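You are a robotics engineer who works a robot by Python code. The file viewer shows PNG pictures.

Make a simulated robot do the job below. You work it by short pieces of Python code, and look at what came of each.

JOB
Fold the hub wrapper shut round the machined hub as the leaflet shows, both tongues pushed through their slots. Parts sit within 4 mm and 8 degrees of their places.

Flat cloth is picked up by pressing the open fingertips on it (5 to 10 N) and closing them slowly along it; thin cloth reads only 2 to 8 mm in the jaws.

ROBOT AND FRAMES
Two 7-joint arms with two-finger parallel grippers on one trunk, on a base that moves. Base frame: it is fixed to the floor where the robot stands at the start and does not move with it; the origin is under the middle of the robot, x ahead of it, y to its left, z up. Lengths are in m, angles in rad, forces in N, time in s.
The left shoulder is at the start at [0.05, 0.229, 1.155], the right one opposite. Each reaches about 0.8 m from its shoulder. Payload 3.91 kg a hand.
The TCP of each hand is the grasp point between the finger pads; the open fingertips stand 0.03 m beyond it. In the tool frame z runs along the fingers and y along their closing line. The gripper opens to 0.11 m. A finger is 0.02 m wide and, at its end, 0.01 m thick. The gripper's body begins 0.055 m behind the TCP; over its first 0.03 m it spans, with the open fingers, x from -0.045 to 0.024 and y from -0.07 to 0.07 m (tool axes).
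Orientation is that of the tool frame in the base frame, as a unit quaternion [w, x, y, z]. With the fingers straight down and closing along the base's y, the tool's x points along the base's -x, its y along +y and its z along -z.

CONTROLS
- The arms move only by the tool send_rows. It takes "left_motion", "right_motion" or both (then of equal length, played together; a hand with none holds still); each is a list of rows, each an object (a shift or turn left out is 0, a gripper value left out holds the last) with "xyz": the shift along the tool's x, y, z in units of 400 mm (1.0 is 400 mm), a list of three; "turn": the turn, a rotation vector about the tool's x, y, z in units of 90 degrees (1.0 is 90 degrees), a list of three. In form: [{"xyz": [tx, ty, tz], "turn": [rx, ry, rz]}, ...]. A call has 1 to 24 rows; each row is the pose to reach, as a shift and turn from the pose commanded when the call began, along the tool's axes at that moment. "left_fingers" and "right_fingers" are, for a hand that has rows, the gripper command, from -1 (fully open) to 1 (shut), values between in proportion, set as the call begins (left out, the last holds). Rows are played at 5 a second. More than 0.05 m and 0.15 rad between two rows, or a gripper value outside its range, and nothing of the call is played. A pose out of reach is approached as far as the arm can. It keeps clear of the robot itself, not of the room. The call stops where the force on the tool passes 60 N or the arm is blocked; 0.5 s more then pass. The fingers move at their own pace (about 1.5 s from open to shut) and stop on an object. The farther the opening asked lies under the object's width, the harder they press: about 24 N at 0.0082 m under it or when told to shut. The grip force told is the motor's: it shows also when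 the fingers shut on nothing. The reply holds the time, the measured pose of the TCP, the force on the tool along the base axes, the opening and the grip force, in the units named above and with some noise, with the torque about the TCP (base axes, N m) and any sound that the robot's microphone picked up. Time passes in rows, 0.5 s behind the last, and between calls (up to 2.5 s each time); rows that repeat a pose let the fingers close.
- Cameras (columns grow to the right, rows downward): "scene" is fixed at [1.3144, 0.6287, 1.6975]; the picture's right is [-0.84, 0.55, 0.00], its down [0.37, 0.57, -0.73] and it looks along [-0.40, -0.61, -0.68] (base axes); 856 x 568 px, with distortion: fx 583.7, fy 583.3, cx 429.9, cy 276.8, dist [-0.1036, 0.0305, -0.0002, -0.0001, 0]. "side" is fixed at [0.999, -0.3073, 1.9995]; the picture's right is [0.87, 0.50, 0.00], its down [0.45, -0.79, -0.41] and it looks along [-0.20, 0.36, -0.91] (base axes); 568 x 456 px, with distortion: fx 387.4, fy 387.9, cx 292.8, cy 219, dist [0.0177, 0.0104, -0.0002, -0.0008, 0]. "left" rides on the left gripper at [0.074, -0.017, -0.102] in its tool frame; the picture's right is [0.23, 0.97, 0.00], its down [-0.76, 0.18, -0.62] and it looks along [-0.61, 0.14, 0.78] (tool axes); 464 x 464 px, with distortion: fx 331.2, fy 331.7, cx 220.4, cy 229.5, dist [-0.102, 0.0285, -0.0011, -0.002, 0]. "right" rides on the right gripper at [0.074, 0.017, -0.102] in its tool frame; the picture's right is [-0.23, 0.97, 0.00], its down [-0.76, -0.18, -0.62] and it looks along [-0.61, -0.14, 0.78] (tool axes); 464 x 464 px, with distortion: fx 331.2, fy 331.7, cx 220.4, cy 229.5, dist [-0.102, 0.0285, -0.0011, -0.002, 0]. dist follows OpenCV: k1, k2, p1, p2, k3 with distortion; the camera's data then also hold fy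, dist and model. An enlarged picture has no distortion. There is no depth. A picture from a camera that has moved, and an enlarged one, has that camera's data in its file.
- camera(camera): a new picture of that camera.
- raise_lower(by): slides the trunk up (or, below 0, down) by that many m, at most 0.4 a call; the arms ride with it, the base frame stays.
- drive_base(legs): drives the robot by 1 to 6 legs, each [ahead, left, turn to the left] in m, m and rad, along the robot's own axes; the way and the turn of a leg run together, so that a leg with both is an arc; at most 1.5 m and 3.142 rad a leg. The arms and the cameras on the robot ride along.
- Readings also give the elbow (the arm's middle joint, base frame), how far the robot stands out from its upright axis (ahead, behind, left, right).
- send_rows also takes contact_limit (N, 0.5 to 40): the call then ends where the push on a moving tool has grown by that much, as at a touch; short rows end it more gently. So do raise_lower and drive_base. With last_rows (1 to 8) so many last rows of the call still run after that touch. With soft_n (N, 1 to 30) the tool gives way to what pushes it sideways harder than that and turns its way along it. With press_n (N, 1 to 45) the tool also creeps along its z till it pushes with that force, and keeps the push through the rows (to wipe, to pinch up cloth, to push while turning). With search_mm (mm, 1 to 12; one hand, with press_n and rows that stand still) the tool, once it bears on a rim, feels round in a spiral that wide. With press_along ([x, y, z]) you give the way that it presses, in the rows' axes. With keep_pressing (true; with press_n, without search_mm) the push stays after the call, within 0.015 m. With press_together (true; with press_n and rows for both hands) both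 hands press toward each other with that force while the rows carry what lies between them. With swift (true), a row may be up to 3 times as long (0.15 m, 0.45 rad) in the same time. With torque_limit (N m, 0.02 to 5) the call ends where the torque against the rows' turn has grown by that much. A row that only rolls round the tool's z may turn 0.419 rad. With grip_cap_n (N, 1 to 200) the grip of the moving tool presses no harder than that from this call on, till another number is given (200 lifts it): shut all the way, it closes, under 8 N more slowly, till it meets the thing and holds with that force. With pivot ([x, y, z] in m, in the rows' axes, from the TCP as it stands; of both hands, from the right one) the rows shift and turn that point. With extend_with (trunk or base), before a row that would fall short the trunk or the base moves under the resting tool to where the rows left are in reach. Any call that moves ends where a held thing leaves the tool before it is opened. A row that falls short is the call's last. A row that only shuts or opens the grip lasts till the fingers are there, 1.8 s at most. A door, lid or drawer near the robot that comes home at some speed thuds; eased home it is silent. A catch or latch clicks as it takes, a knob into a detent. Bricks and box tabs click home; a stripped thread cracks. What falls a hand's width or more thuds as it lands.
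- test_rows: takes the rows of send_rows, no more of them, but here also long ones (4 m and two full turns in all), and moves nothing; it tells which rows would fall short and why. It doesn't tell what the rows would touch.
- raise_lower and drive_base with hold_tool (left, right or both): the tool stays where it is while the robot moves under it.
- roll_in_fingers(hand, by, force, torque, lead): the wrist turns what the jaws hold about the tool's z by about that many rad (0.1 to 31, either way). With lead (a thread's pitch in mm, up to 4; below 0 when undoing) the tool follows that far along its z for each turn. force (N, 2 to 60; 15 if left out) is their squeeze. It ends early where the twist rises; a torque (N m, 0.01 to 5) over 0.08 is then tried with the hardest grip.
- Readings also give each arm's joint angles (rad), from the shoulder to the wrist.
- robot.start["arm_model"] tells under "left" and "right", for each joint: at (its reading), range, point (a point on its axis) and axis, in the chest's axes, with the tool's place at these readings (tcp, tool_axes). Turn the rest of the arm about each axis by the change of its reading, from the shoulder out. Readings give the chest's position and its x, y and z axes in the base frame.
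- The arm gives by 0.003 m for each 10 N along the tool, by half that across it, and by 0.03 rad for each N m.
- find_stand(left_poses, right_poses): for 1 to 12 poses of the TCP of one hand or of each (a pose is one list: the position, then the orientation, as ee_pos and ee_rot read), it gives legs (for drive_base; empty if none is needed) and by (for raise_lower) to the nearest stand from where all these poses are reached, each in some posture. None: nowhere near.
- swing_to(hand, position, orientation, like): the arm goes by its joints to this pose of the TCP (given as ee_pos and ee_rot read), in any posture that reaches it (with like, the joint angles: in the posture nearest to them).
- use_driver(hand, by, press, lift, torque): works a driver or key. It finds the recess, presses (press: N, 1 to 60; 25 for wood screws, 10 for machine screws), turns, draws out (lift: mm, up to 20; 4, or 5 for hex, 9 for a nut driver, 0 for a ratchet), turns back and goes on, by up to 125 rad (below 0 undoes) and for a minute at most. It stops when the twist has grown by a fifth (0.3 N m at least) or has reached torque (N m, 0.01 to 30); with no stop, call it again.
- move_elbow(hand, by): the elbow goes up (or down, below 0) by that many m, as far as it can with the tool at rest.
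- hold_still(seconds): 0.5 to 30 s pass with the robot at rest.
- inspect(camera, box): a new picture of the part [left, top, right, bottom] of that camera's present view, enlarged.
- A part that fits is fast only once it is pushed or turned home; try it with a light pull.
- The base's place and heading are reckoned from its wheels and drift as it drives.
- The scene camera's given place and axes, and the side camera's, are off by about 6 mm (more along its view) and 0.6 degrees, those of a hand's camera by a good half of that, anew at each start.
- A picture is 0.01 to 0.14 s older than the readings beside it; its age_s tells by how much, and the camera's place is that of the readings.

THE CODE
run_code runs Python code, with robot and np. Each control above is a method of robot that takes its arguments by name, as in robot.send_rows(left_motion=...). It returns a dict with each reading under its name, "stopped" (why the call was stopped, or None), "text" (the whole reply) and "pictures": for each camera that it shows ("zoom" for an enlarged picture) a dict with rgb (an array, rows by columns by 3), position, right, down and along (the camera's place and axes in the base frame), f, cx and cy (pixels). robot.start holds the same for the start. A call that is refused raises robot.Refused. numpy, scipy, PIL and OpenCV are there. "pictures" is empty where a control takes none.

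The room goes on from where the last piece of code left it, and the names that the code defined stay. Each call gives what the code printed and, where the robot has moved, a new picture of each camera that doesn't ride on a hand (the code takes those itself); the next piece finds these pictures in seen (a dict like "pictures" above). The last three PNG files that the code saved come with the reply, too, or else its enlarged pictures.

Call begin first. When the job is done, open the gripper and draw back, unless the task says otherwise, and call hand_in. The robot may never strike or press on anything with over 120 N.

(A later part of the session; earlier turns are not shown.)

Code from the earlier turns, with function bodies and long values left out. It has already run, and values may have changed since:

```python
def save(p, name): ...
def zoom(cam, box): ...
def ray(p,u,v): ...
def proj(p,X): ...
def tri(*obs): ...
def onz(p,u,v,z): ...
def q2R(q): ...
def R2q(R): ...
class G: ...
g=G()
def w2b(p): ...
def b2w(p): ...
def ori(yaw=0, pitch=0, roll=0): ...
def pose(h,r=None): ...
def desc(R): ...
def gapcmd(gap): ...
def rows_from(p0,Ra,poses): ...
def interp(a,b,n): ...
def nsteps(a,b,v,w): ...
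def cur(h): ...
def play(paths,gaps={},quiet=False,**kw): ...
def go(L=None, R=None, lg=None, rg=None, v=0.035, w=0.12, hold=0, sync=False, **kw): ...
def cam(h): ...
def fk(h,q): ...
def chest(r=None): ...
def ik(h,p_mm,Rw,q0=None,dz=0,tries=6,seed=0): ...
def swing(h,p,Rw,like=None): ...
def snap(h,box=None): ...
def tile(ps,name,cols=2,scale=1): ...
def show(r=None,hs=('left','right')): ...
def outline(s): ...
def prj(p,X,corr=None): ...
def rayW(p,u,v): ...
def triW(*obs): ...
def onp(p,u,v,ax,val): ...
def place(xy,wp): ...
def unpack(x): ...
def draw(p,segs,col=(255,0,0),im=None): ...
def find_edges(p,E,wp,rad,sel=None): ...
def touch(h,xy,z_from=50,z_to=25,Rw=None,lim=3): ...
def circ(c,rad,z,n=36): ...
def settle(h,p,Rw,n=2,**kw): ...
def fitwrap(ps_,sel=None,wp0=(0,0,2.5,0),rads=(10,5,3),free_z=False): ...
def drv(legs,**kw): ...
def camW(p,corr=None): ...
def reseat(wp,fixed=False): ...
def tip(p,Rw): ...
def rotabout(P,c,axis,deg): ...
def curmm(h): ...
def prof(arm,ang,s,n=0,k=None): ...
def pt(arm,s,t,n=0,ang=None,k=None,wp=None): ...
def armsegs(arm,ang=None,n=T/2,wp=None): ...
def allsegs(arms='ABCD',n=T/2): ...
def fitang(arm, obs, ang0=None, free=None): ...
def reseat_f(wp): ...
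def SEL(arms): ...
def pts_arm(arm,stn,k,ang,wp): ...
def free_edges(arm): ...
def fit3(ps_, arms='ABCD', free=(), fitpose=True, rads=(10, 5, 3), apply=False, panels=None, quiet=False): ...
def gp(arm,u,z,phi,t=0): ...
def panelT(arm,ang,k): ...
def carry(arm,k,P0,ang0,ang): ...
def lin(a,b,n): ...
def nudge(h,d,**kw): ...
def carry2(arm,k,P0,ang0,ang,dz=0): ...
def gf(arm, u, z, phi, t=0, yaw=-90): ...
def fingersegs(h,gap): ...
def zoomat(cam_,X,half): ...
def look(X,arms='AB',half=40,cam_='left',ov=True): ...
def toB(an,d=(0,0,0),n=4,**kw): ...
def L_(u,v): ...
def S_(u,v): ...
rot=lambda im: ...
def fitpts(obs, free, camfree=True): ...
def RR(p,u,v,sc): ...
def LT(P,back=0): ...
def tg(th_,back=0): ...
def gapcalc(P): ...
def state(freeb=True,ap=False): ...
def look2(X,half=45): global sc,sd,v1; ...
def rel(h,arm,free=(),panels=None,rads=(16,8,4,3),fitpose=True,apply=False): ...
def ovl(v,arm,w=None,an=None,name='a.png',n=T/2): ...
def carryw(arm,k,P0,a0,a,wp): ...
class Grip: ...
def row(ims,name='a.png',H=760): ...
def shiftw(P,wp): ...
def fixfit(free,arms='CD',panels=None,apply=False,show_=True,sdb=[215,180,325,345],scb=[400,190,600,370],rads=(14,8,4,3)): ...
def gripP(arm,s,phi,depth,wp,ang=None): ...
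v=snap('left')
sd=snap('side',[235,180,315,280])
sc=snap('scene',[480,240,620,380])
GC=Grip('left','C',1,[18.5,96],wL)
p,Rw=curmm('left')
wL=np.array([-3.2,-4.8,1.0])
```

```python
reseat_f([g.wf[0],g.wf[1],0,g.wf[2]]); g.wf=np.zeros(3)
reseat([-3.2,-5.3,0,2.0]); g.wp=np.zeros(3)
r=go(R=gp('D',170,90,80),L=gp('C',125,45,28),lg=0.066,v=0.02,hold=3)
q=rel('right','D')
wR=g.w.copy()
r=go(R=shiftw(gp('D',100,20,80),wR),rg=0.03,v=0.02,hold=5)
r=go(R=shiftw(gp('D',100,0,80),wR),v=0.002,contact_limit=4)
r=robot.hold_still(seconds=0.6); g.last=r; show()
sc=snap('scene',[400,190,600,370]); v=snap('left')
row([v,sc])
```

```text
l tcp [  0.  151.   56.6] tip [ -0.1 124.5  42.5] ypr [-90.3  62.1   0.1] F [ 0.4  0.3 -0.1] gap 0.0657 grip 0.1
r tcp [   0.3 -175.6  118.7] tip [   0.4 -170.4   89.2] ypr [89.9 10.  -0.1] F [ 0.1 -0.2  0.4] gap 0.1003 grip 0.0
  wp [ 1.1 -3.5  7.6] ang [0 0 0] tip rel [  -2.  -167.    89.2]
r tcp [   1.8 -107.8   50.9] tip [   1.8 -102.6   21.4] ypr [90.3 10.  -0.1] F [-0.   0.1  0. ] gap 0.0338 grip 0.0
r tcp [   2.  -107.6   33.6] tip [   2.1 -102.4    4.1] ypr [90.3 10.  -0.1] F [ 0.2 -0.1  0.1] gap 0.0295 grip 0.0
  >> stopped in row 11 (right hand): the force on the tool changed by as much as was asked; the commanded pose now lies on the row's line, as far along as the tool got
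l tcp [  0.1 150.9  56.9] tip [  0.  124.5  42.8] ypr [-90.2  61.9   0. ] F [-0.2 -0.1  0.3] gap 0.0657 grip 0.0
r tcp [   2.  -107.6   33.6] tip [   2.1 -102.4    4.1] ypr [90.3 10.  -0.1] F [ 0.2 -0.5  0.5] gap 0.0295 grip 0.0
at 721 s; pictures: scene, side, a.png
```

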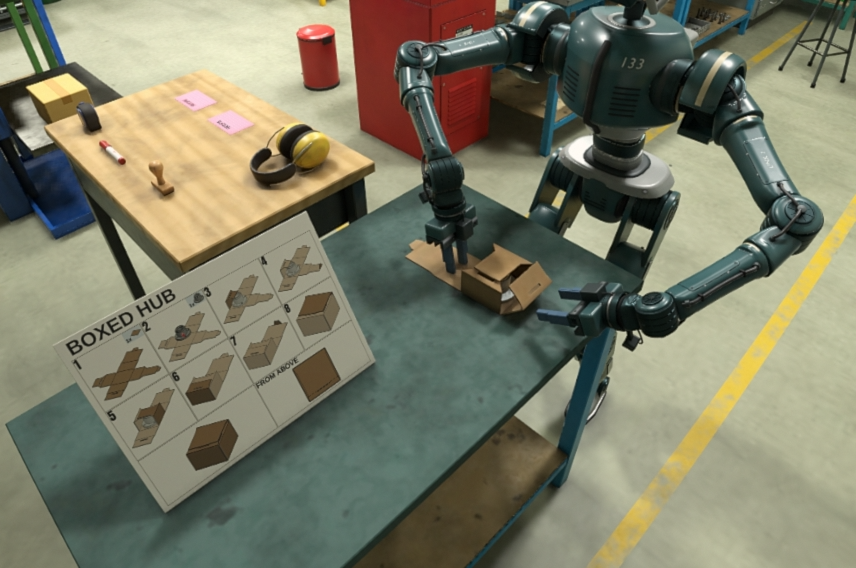

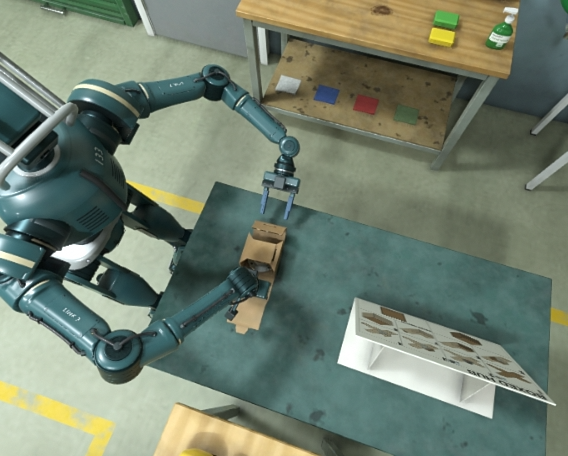

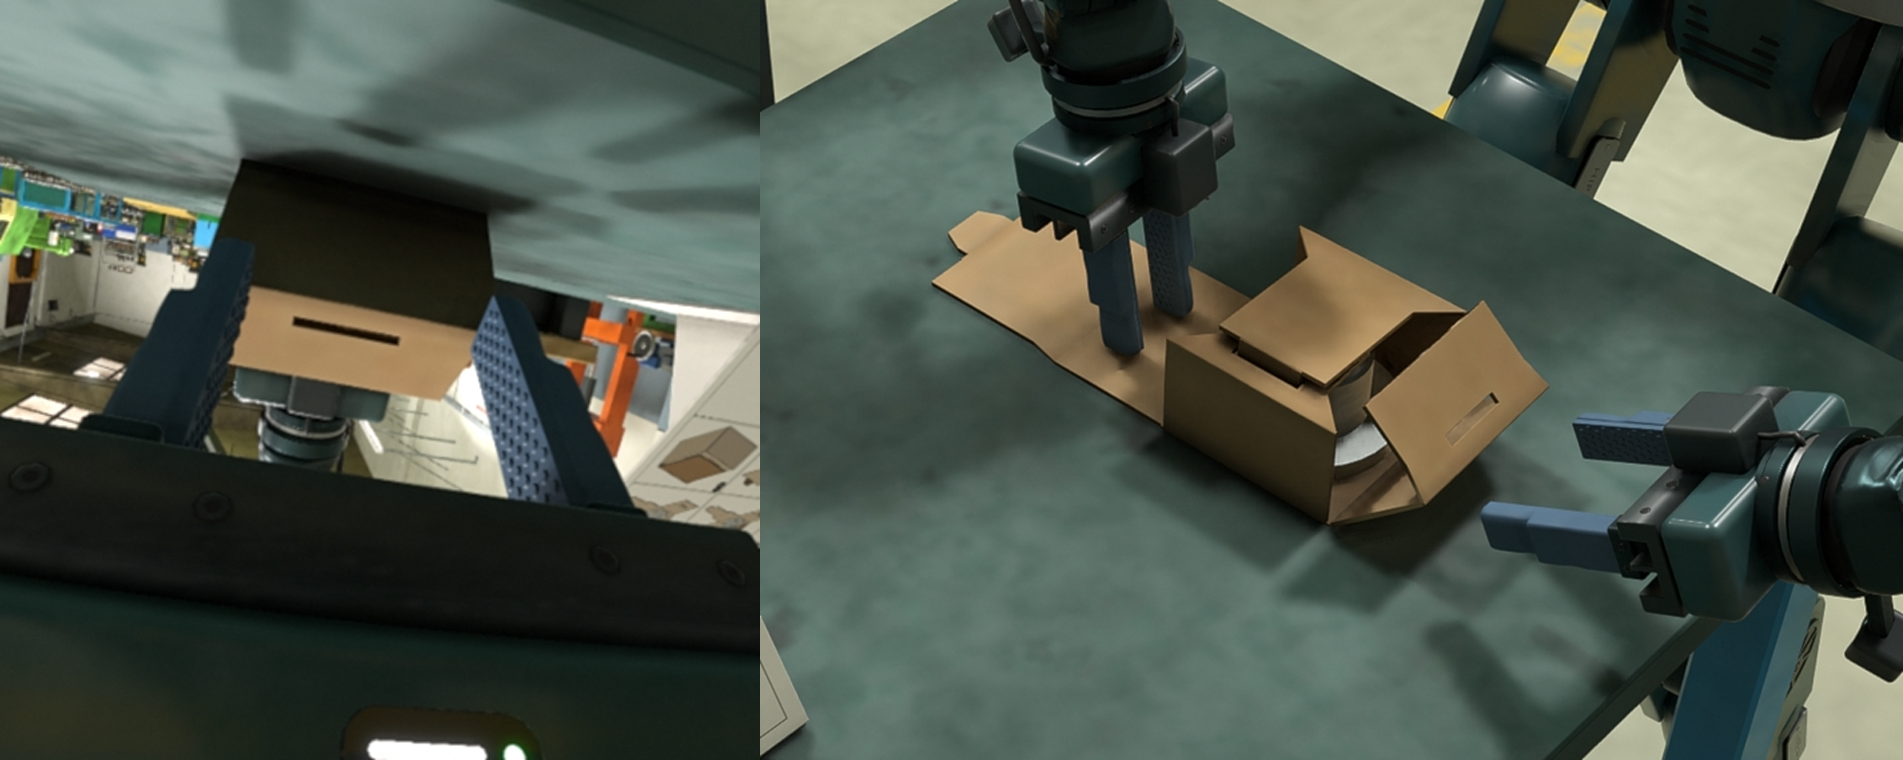

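```python
nudge('right',[0,0,-1.3],v=0.001,hold=2)
def pushP(arm,al,phi,s=57,wp=(0,0,0),off=0):
    u,z=prof(arm,[al,0,0],51.7+s,n=-1.25-off,k=0); f=np.radians(phi)
    return shiftw(gp(arm,u+10.5*np.sin(f),z-10.5*np.cos(f),phi),wp)
wL=np.array([0,0.6,2.0])
r=go(L=pushP('C',42,28,wp=wL,off=5),v=0.008,hold=1)
r=go(L=[pushP('C',a,28,wp=wL) for a in np.arange(45,79,3)],v=0.005,hold=3,contact_limit=6)
show()
g.ang['C']=[78,92]
w,an=fixfit([('C',0),('C',1)],scb=[430,200,590,350])
```

```text
r tcp [   2.4 -107.8   33.4] tip [   2.4 -102.6    3.9] ypr [90.2 10.  -0.1] F [-0.3  0.4  4.1] gap 0.0296 grip 0.6
l tcp [ -1.2 130.4  40.1] tip [ -1.  103.9  26. ] ypr [-89.8  62.    0.2] F [ 0.3 -0.1 -0.4] gap 0.0657 grip 0.1
l tcp [ 0.7 96.9 60.5] tip [ 0.8 70.5 46.4] ypr [-90.   61.9   0. ] F [-0.6  1.1 -0.7] gap 0.0657 grip 0.1
l tcp [ 0.7 96.9 60.5] tip [ 0.8 70.5 46.4] ypr [-90.   61.9   0. ] F [-0.6  1.1 -0.7] gap 0.0657 grip 0.1
r tcp [   2.4 -107.8   33.4] tip [   2.4 -102.6    3.9] ypr [90.2 10.  -0.1] F [-0.6  0.2  3.9] gap 0.0296 grip 0.2
fit wp [-0.   0.   1.4] {'C': [74.2, 93.0]} n 188 res 0.2
at 727 s; pictures: scene, side, a.png
```

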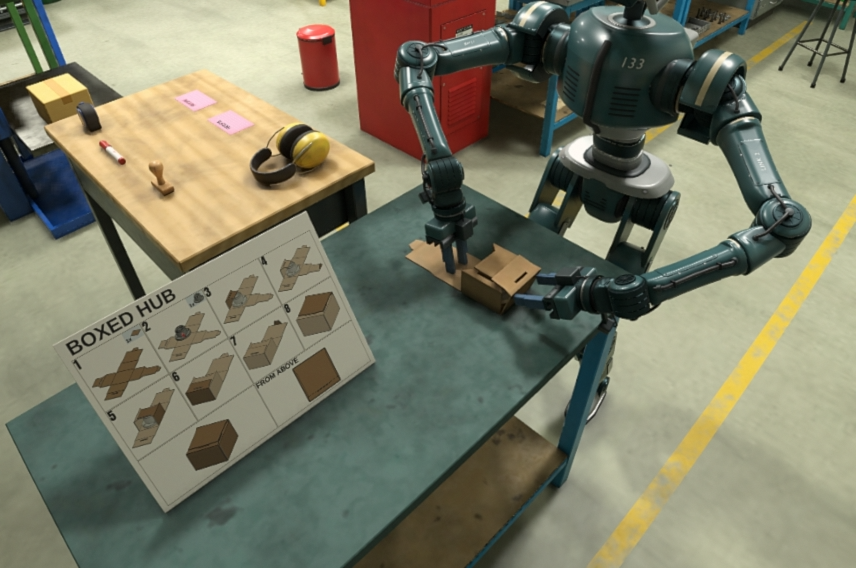

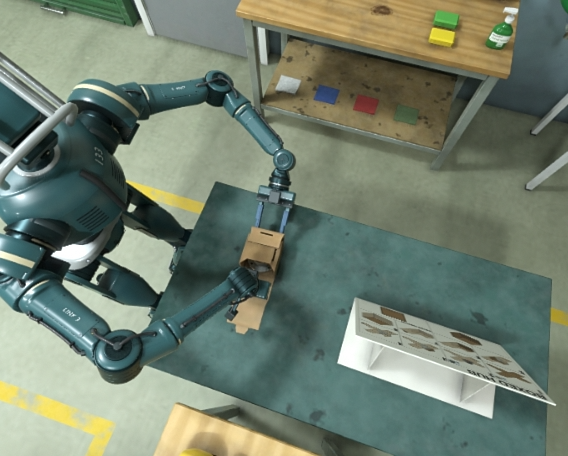

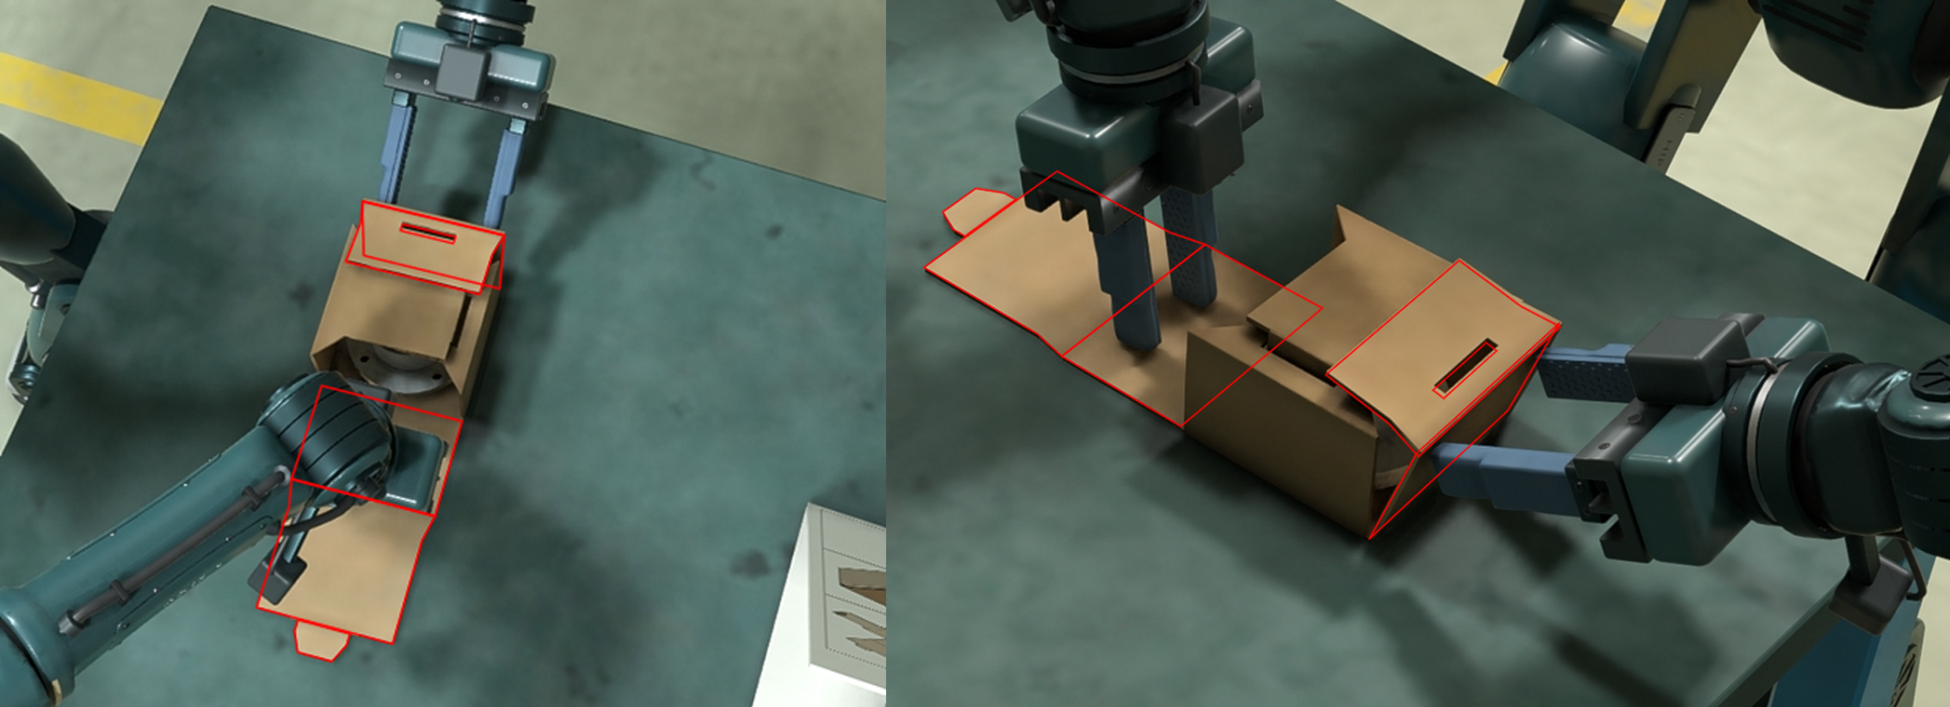

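```python
r=go(L=[pushP('C',a,28,wp=wL) for a in [81,84,87]],v=0.003,hold=3,contact_limit=4)
g.ang['C']=[84,91]
w,an=fixfit([('C',0),('C',1)],scb=[430,200,590,350],show_=False)
r=go(L=[pushP('C',a,28,wp=wL) for a in [89.5,92]],v=0.002,hold=3,contact_limit=3)
g.ang['C']=[88,88]
w,an=fixfit([('C',0),('C',1)],scb=[430,200,590,350],show_=False,apply=True)
sd=snap('side',[225,215,305,295]); sc=snap('scene',[450,225,555,325]); row([sd,sc])
```

```text
l tcp [-0.5 87.1 62.7] tip [-0.4 60.7 48.6] ypr [-89.8  61.9   0.2] F [0.4 2.3 0.7] gap 0.0657 grip 0.0
fit wp [-0.1  0.   1.5] {'C': [83.2, 86.5]} n 183 res 0.21
l tcp [-0.  86.  63.6] tip [ 0.2 59.5 49.4] ypr [-89.6  61.9   0.1] F [ 1.   2.1 -0.3] gap 0.0656 grip 0.1
fit wp [-0.1  0.   1.6] {'C': [87.5, 84.8]} n 179 res 0.19
at 730 s; pictures: scene, side, a.png
```

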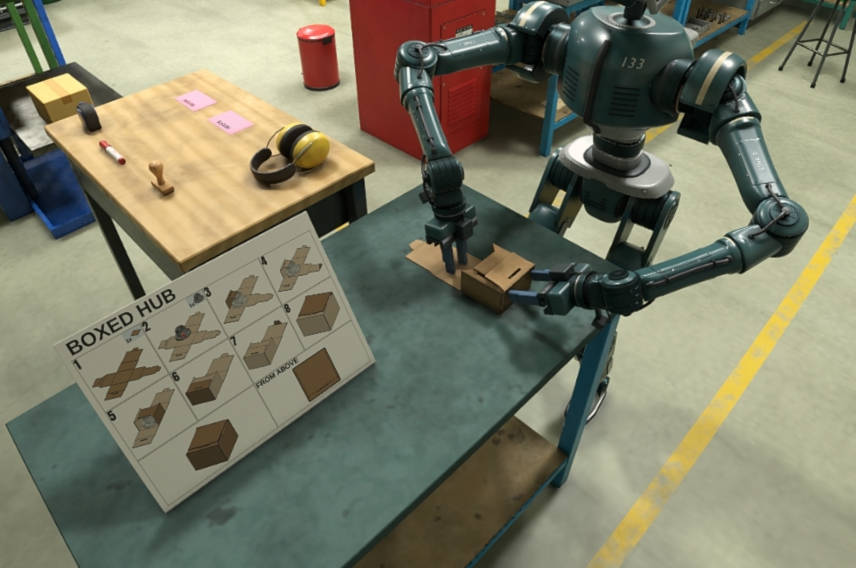

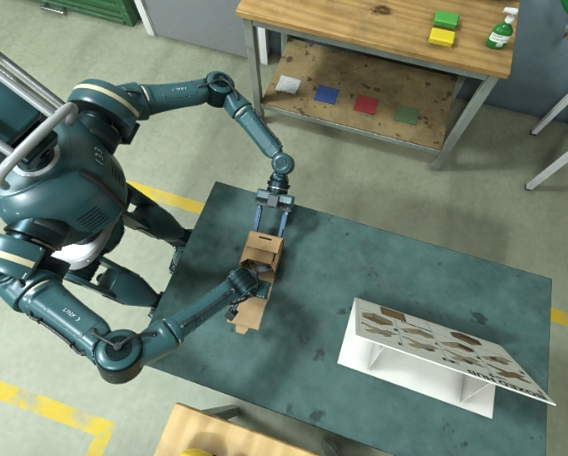

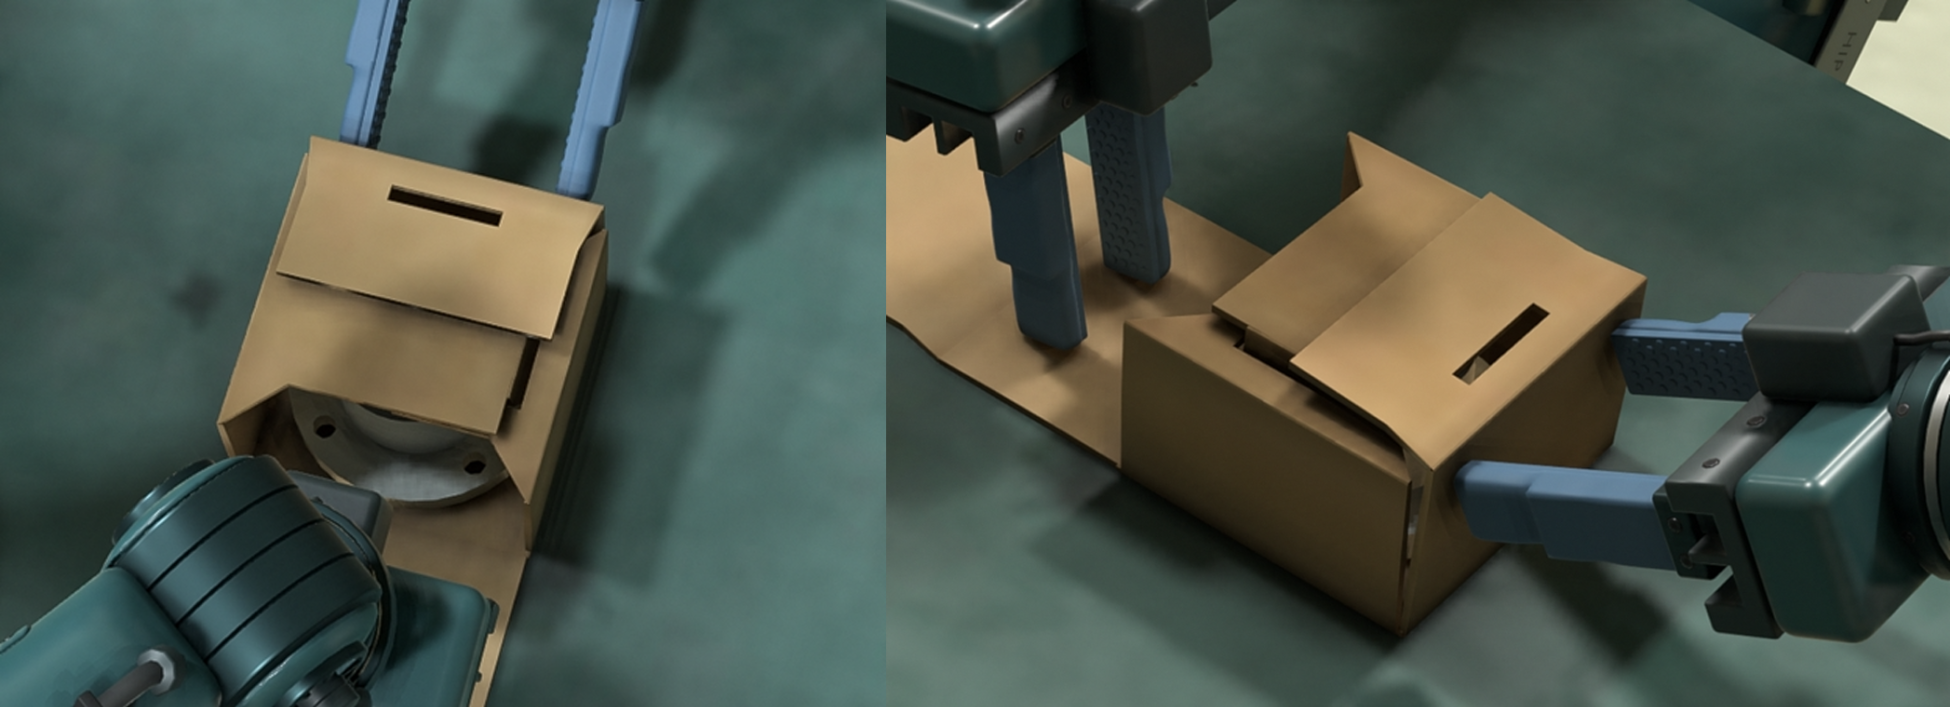

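```python
for a in [93.5,95,96]:
    r=go(L=[pushP('C',a,28,wp=wL)],v=0.001,hold=3,contact_limit=2.5)
    g.ang['C']=[a-4.5,84]
    w,an=fixfit([('C',0),('C',1)],scb=[430,200,590,350],show_=False,apply=True)
    if r['stopped'] or an['C'][0]>90.5: break
g.ca=a
sd=snap('side',[225,215,305,295]); sc=snap('scene',[450,225,555,325]); row([sd,sc])
```

```text
l tcp [ 1.2 81.9 63.7] tip [ 1.3 55.4 49.6] ypr [-89.8  61.9   0.2] F [-0.6  1.5 -0.1] gap 0.0657 grip 0.1
fit wp [-0.2  0.   2.1] {'C': [89.5, 84.8]} n 180 res 0.21
l tcp [ 0.3 80.9 63.5] tip [ 0.5 54.4 49.4] ypr [-89.9  62.    0.3] F [0.3 2.4 1.4] gap 0.0657 grip 0.0
fit wp [-0.2  0.   2.1] {'C': [90.5, 84.8]} n 184 res 0.22
l tcp [ 0.3 80.9 63.4] tip [ 0.5 54.4 49.3] ypr [-89.8  62.    0.2] F [0.4 2.8 1.8] gap 0.0657 grip 0.0
fit wp [-0.2  0.   2.3] {'C': [90.5, 84.7]} n 184 res 0.23
at 733 s; pictures: scene, side, a.png
```

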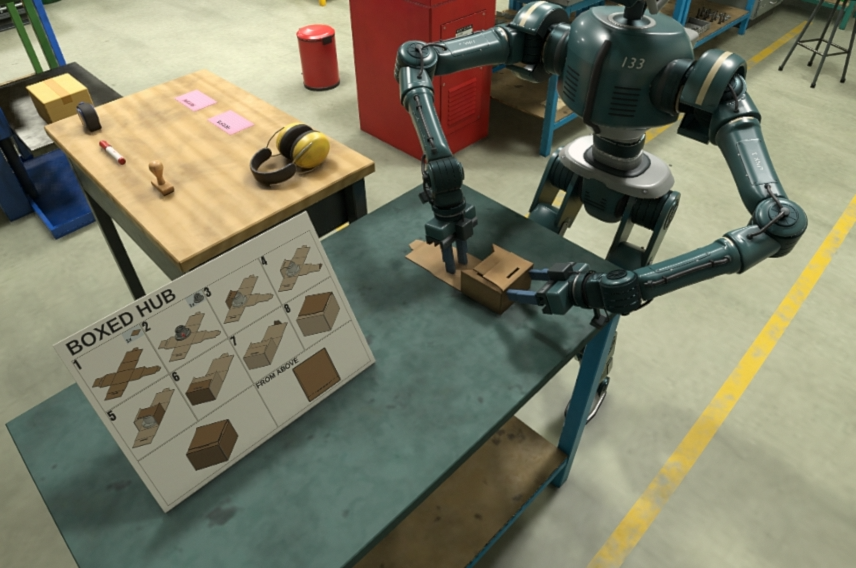

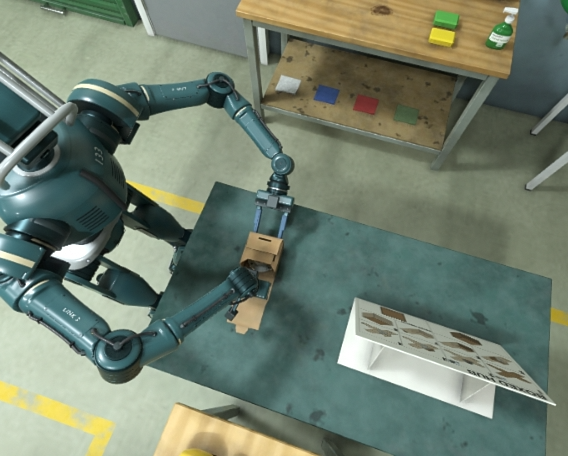

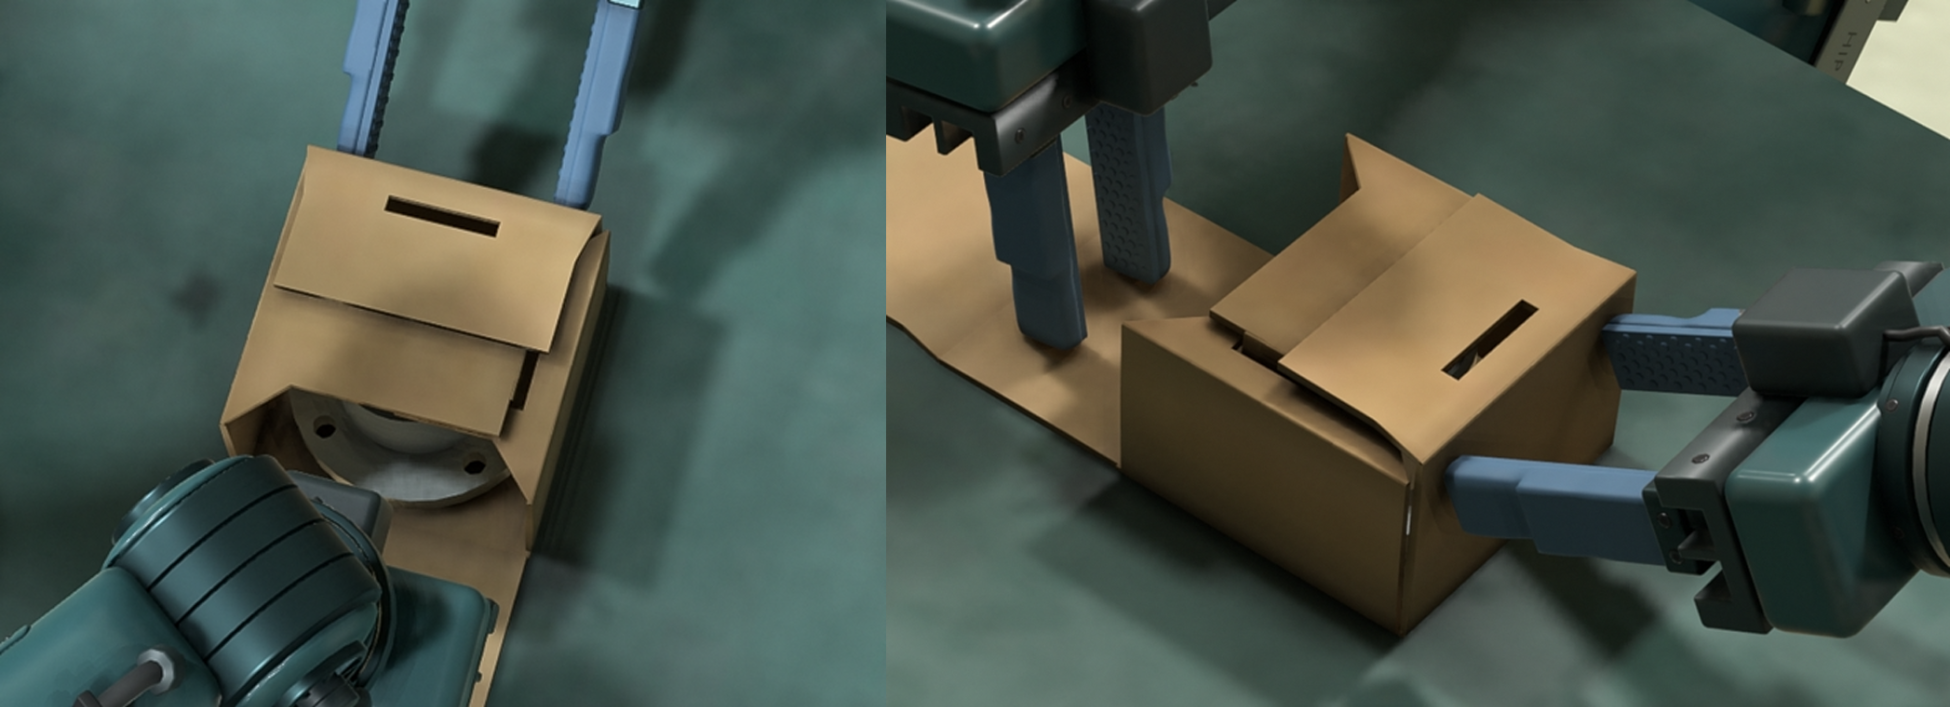

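```python
r=go(L=[pushP('C',93,28,wp=wL)],v=0.001,hold=3)
r=nudge('right',[0,0,4],v=0.001,hold=1)
r=go(R=[shiftw(gp('D',120,30,85),wR),shiftw(gp('D',192,30,90),wR)],rg=0.11,v=0.02,hold=3)
g.ang['C']=[89,85]
w,an=fixfit([('C',0),('C',1)],scb=[430,200,590,350],show_=False,apply=True)
g.wp=wR.copy()
q=rel('right','D'); wR=g.w.copy()
nudge('right',[-q[0]*0.8,-192-q[1],-22],v=0.004,hold=3)
q=rel('right','D'); wR=g.w.copy()
show()
row([ovl(g.v,'D')])
```

```text
l tcp [-0.8 83.2 62.9] tip [-0.7 56.7 48.8] ypr [-89.9  62.    0.1] F [-0.2  0.6 -0.2] gap 0.0657 grip 0.1
r tcp [   3.1 -106.3   34.1] tip [   3.1 -101.1    4.6] ypr [90.3 10.1 -0.1] F [-0.6  0.5 -0.1] gap 0.0297 grip 0.0
r tcp [   4.3 -197.2   59. ] tip [   4.3 -197.    29. ] ypr [90.6  0.3 -0. ] F [ 0.4 -0.1  0. ] gap 0.1095 grip 0.1
fit wp [-0.1 -0.1  1.7] {'C': [88.6, 84.7]} n 195 res 0.23
  wp [ 0.8 -3.2  6.4] ang [0 0 0] tip rel [   2.2 -193.8   29. ]
r tcp [   1.6 -193.8   37.4] tip [   1.7 -193.6    7.4] ypr [90.6  0.3 -0. ] F [-0.1  0.4 -0.1] gap 0.1095 grip 0.0
  wp [ 1.8 -3.4  4.3] ang [0 0 0] tip rel [  -0.9 -190.2    7.4]
l tcp [-0.4 83.2 63. ] tip [-0.3 56.7 48.9] ypr [-89.8  62.1   0.1] F [-0.3  0.8  0.1] gap 0.0657 grip 0.0
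r tcp [   1.6 -193.8   37.4] tip [   1.7 -193.6    7.4] ypr [90.6  0.3 -0. ] F [-0.1  0.4 -0.1] gap 0.1095 grip 0.0
at 739 s; pictures: scene, side, a.png
```

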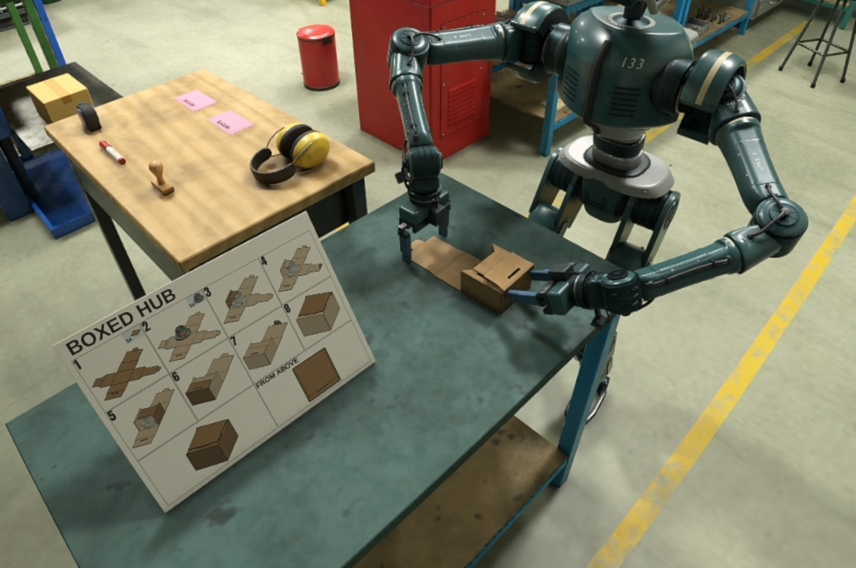

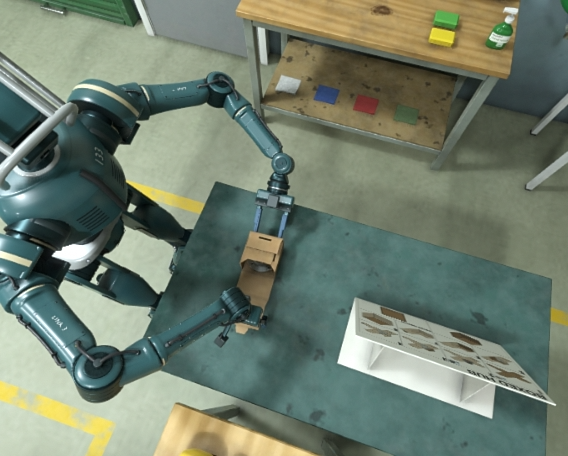

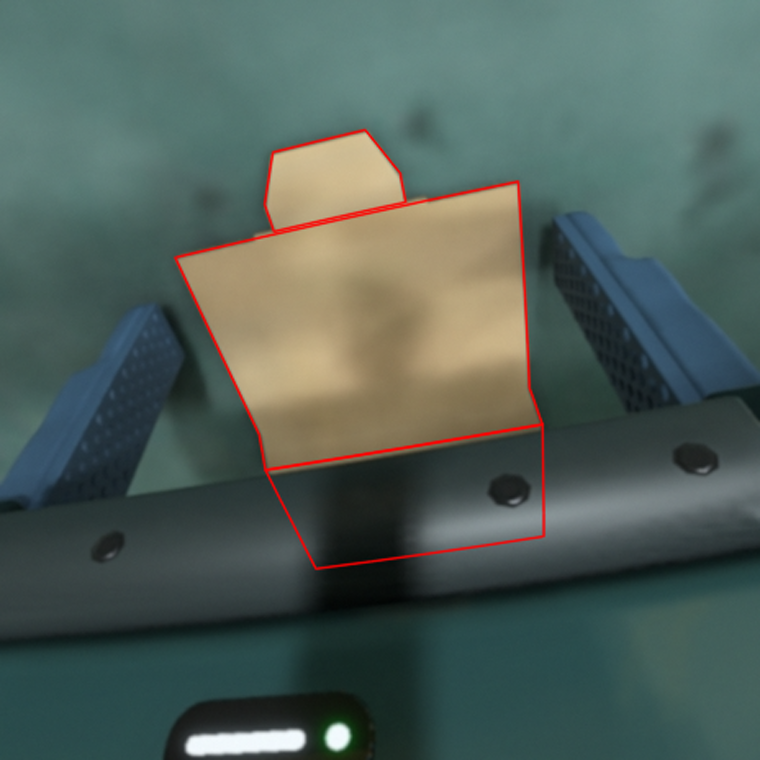

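```python
r=nudge('right',[0.6,0,-10],v=0.0008,contact_limit=3)
nudge('right',[0,0,-0.3],v=0.0008,hold=1)
r=go(R=(None,None),rg=0.0,hold=9,grip_cap_n=8)
GD=Grip('right','D',1,[0,0,0],wR)
r=GD.to([6,0,0],n=4)
r=GD.to([22,0,0],n=7)
r=GD.to([40,0,0],n=7)
sd=snap('side',[170,120,350,350]); sc=snap('scene',[380,150,640,350]); row([sd,sc])
```

```text
r tcp [   3.1 -194.2   29.6] tip [   3.1 -194.1   -0.4] ypr [90.6  0.2 -0.1] F [-0.3 -0.7  0.8] gap 0.1095 grip 0.1
  >> stopped in row 13 (right hand): the force on the tool changed by as much as was asked; the commanded pose now lies on the row's line, as far along as the tool got
r tcp [   3.1 -194.2   29.7] tip [   3.1 -194.    -0.3] ypr [90.6  0.3 -0. ] F [0.5 0.3 0.5] gap 0.1095 grip 0.1
r tcp [   2.9 -193.9   29.6] tip [   2.8 -194.    -0.4] ypr [90.6 -0.2  0. ] F [-0.1 -0.2  0.4] gap 0.0944 grip 6.4
r tcp [   2.  -191.1   42.2] tip [   2.1 -194.4   12.4] ypr [90.6 -6.4  0.1] F [-0.6 -1.4 -0.2] gap 0.0944 grip 6.8
r tcp [   1.2 -174.4   78.8] tip [   1.3 -185.8   51. ] ypr [ 90.6 -22.2   0.1] F [-0.2 -2.2 -0.4] gap 0.0944 grip 6.6
r tcp [   2.7 -143.8  112.8] tip [   2.6 -163.1   89.8] ypr [ 90.6 -40.    0.4] F [ 1.  -2.7  0.7] gap 0.0944 grip 6.7
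at 752 s; pictures: scene, side, a.png
```

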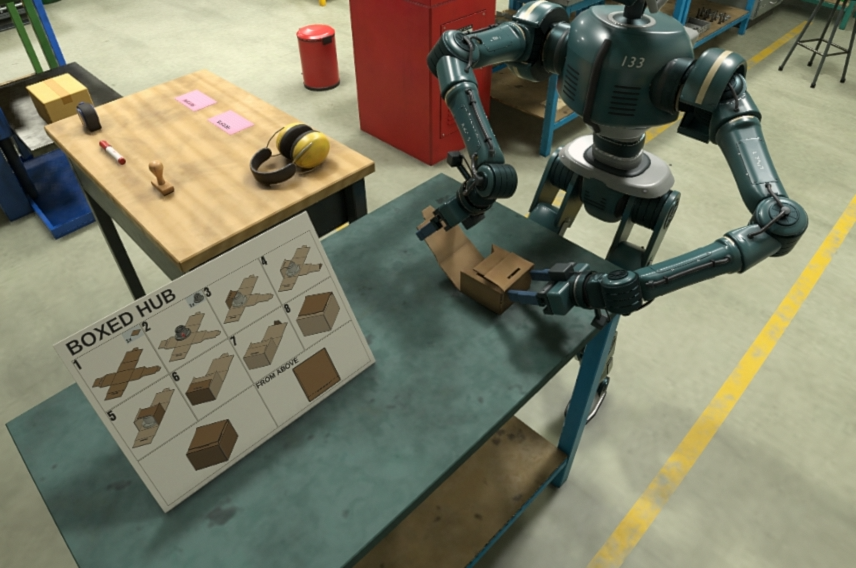

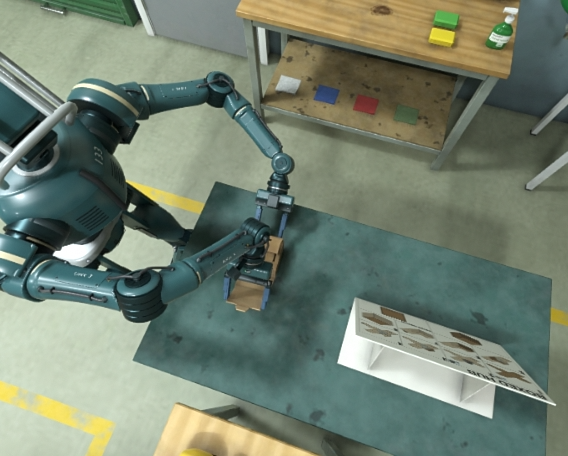

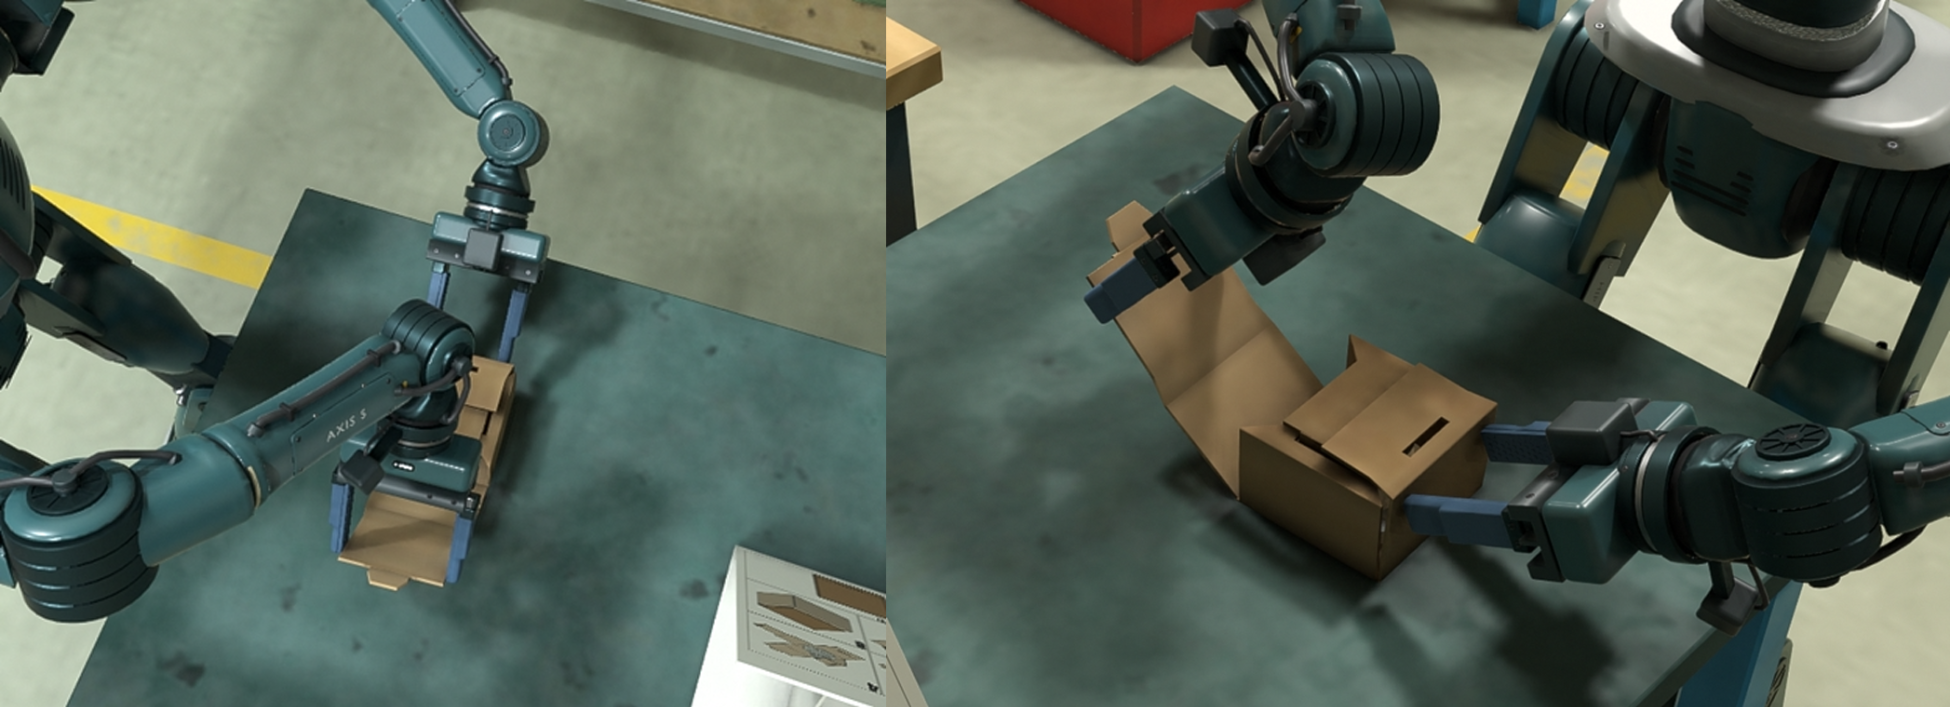

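```python
r=GD.to([47,0,0],n=4)
r=GD.to([52,0,0],n=3)
print(r['right_joint angles'])
r=GD.to([23,0,0],n=9)
r=go(R=(None,None),rg=0.11,hold=4)
p,Rw=curmm('right')
r=go(R=[(p-Rw.apply([0,0,25]),Rw),shiftw(gp('D',240,110,70),wR)],v=0.015,hold=3)
g.ang['D']=[20,2,0]
w,an=fixfit([('C',0),('C',1),('D',0),('D',1)],apply=True)
```

```text
r tcp [   2.1 -129.6  121. ] tip [   2.2 -151.6  100.6] ypr [ 90.5 -47.1   0.2] F [-0.7 -2.3  1. ] gap 0.0944 grip 6.3
r tcp [   3.5 -117.8  128.7] tip [   3.5 -141.4  110.2] ypr [ 90.6 -51.9   0.3] F [ 1.4 -0.8 -0.3] gap 0.0944 grip 6.7
[1.733, -0.173, -2.189, 1.031, 1.632, -1.92, -0.527]
r tcp [   3.2 -171.6   81.7] tip [   3.3 -183.3   54.1] ypr [ 90.6 -22.9  -0. ] F [ 0.  -3.1  1.7] gap 0.0944 grip 6.6
r tcp [   1.2 -170.    83. ] tip [   1.2 -181.7   55.4] ypr [ 90.6 -23.    0.1] F [ 0.  -0.7  0.4] gap 0.1101 grip 0.1
r tcp [   0.5 -253.9  138. ] tip [   0.4 -243.7  109.8] ypr [90.  19.9  0.2] F [ 0.1 -0.1 -0. ] gap 0.1101 grip 0.0
fit wp [ 0.5 -0.5 12.7] {'D': [21.3, 0.8, 0.0], 'C': [88.1, 85.0]} n 232 res 0.24
at 761 s; pictures: scene, side, a.png
```

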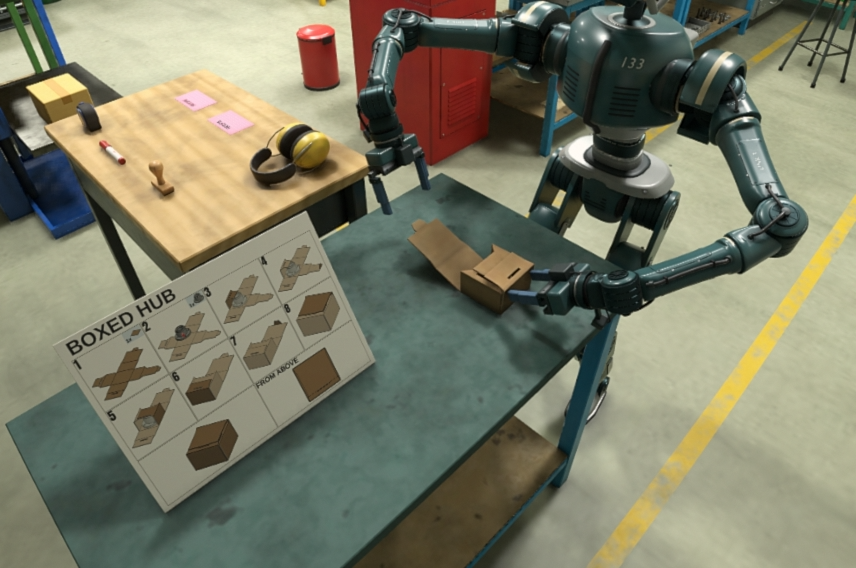

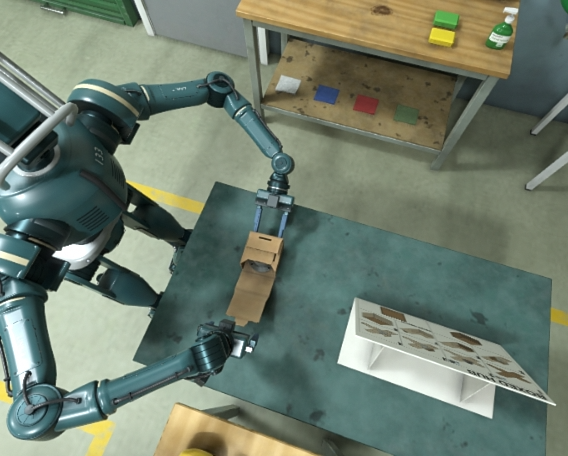

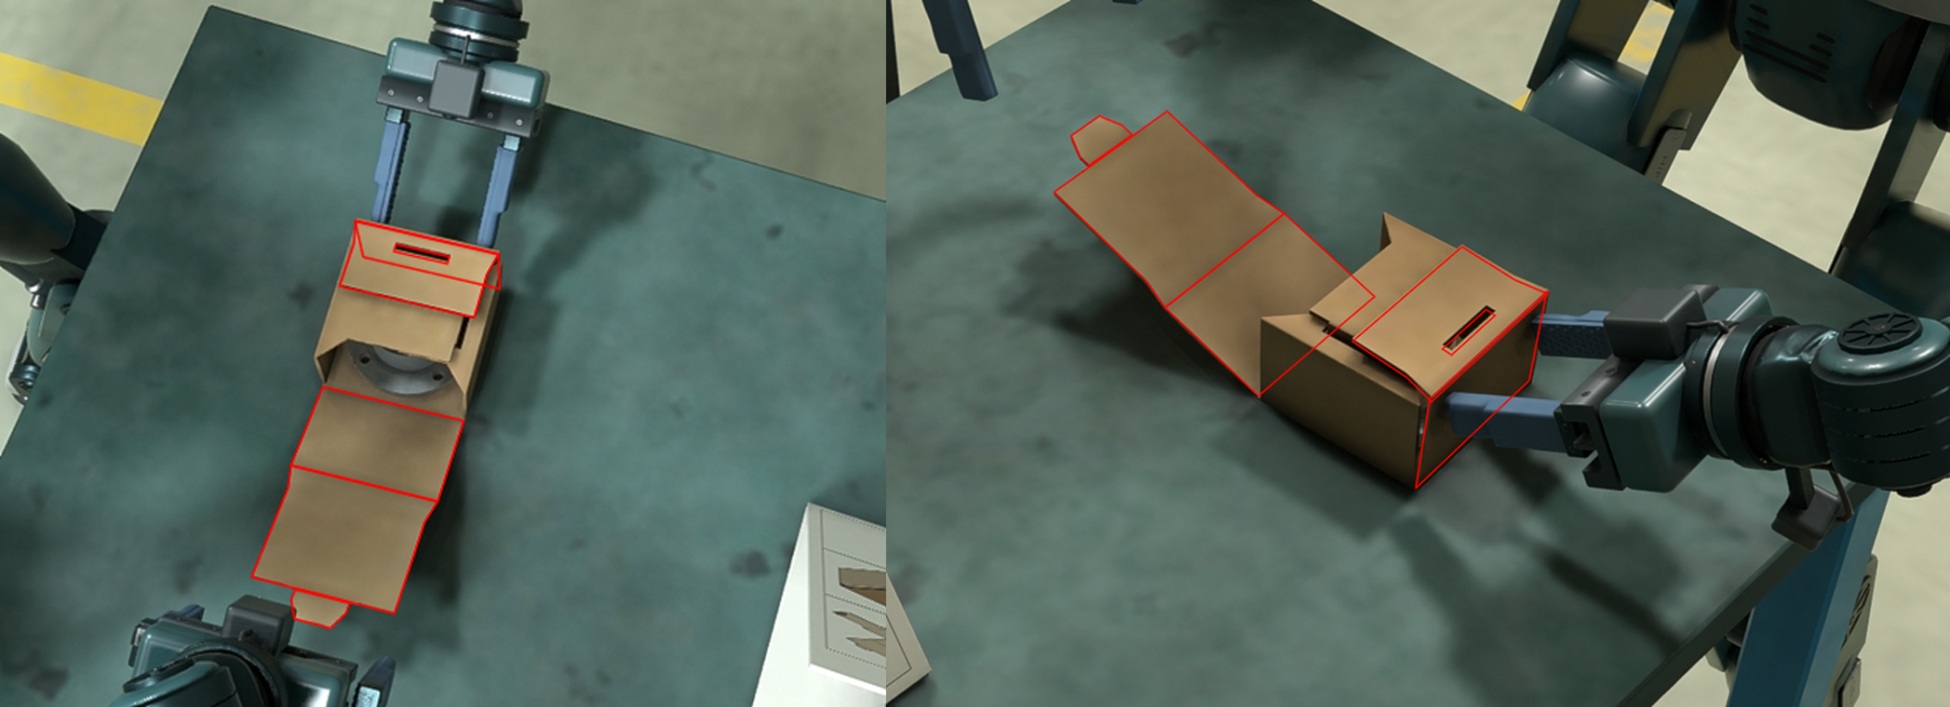

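```python
qr=np.array(g.last['right_joint angles']); print(qr)
for u,z,ph in [(240,80,22),(210,65,22),(210,50,80),(200,35,120),(195,30,142)]:
    q,e1,e2,m=ik('right',*gf('D',u,z,ph,yaw=0),q0=qr); print((u,z,ph),np.round(q,2),round(e1,1),round(e2,1),round(m,2))
g.wp=np.array([1.8,-3.8,14.]); q=rel('right','D',free=[('D',0),('D',1)]); wR=g.w.copy()
row([ovl(g.v,'D')])
```

```text
[ 1.71   0.869 -1.805  1.566  1.951 -1.239 -0.967]
(240, 80, 22) [ 0.67  0.75 -0.53  1.25  2.06 -1.48  0.12] 0.0 0.0 0.53
(210, 65, 22) [ 0.64  0.69 -0.53  1.28  2.01 -1.43  0.13] 0.0 0.0 0.58
(210, 50, 80) [ 1.42  0.72 -1.54  1.56  1.58 -1.37  0.82] 0.0 0.0 0.63
(200, 35, 120) [ 1.62  0.25 -1.99  1.36  1.47 -1.66  1.1 ] 0.0 0.0 0.35
(195, 30, 142) [ 1.55 -0.02 -2.14  1.1   1.41 -1.87  1.1 ] 0.0 0.0 0.13
  wp [ 0.3 -9.5 17.5] ang [23.1 -1.2  0. ] tip rel [  -3.9 -234.2  109.8]
at 761 s; pictures: a.png
```

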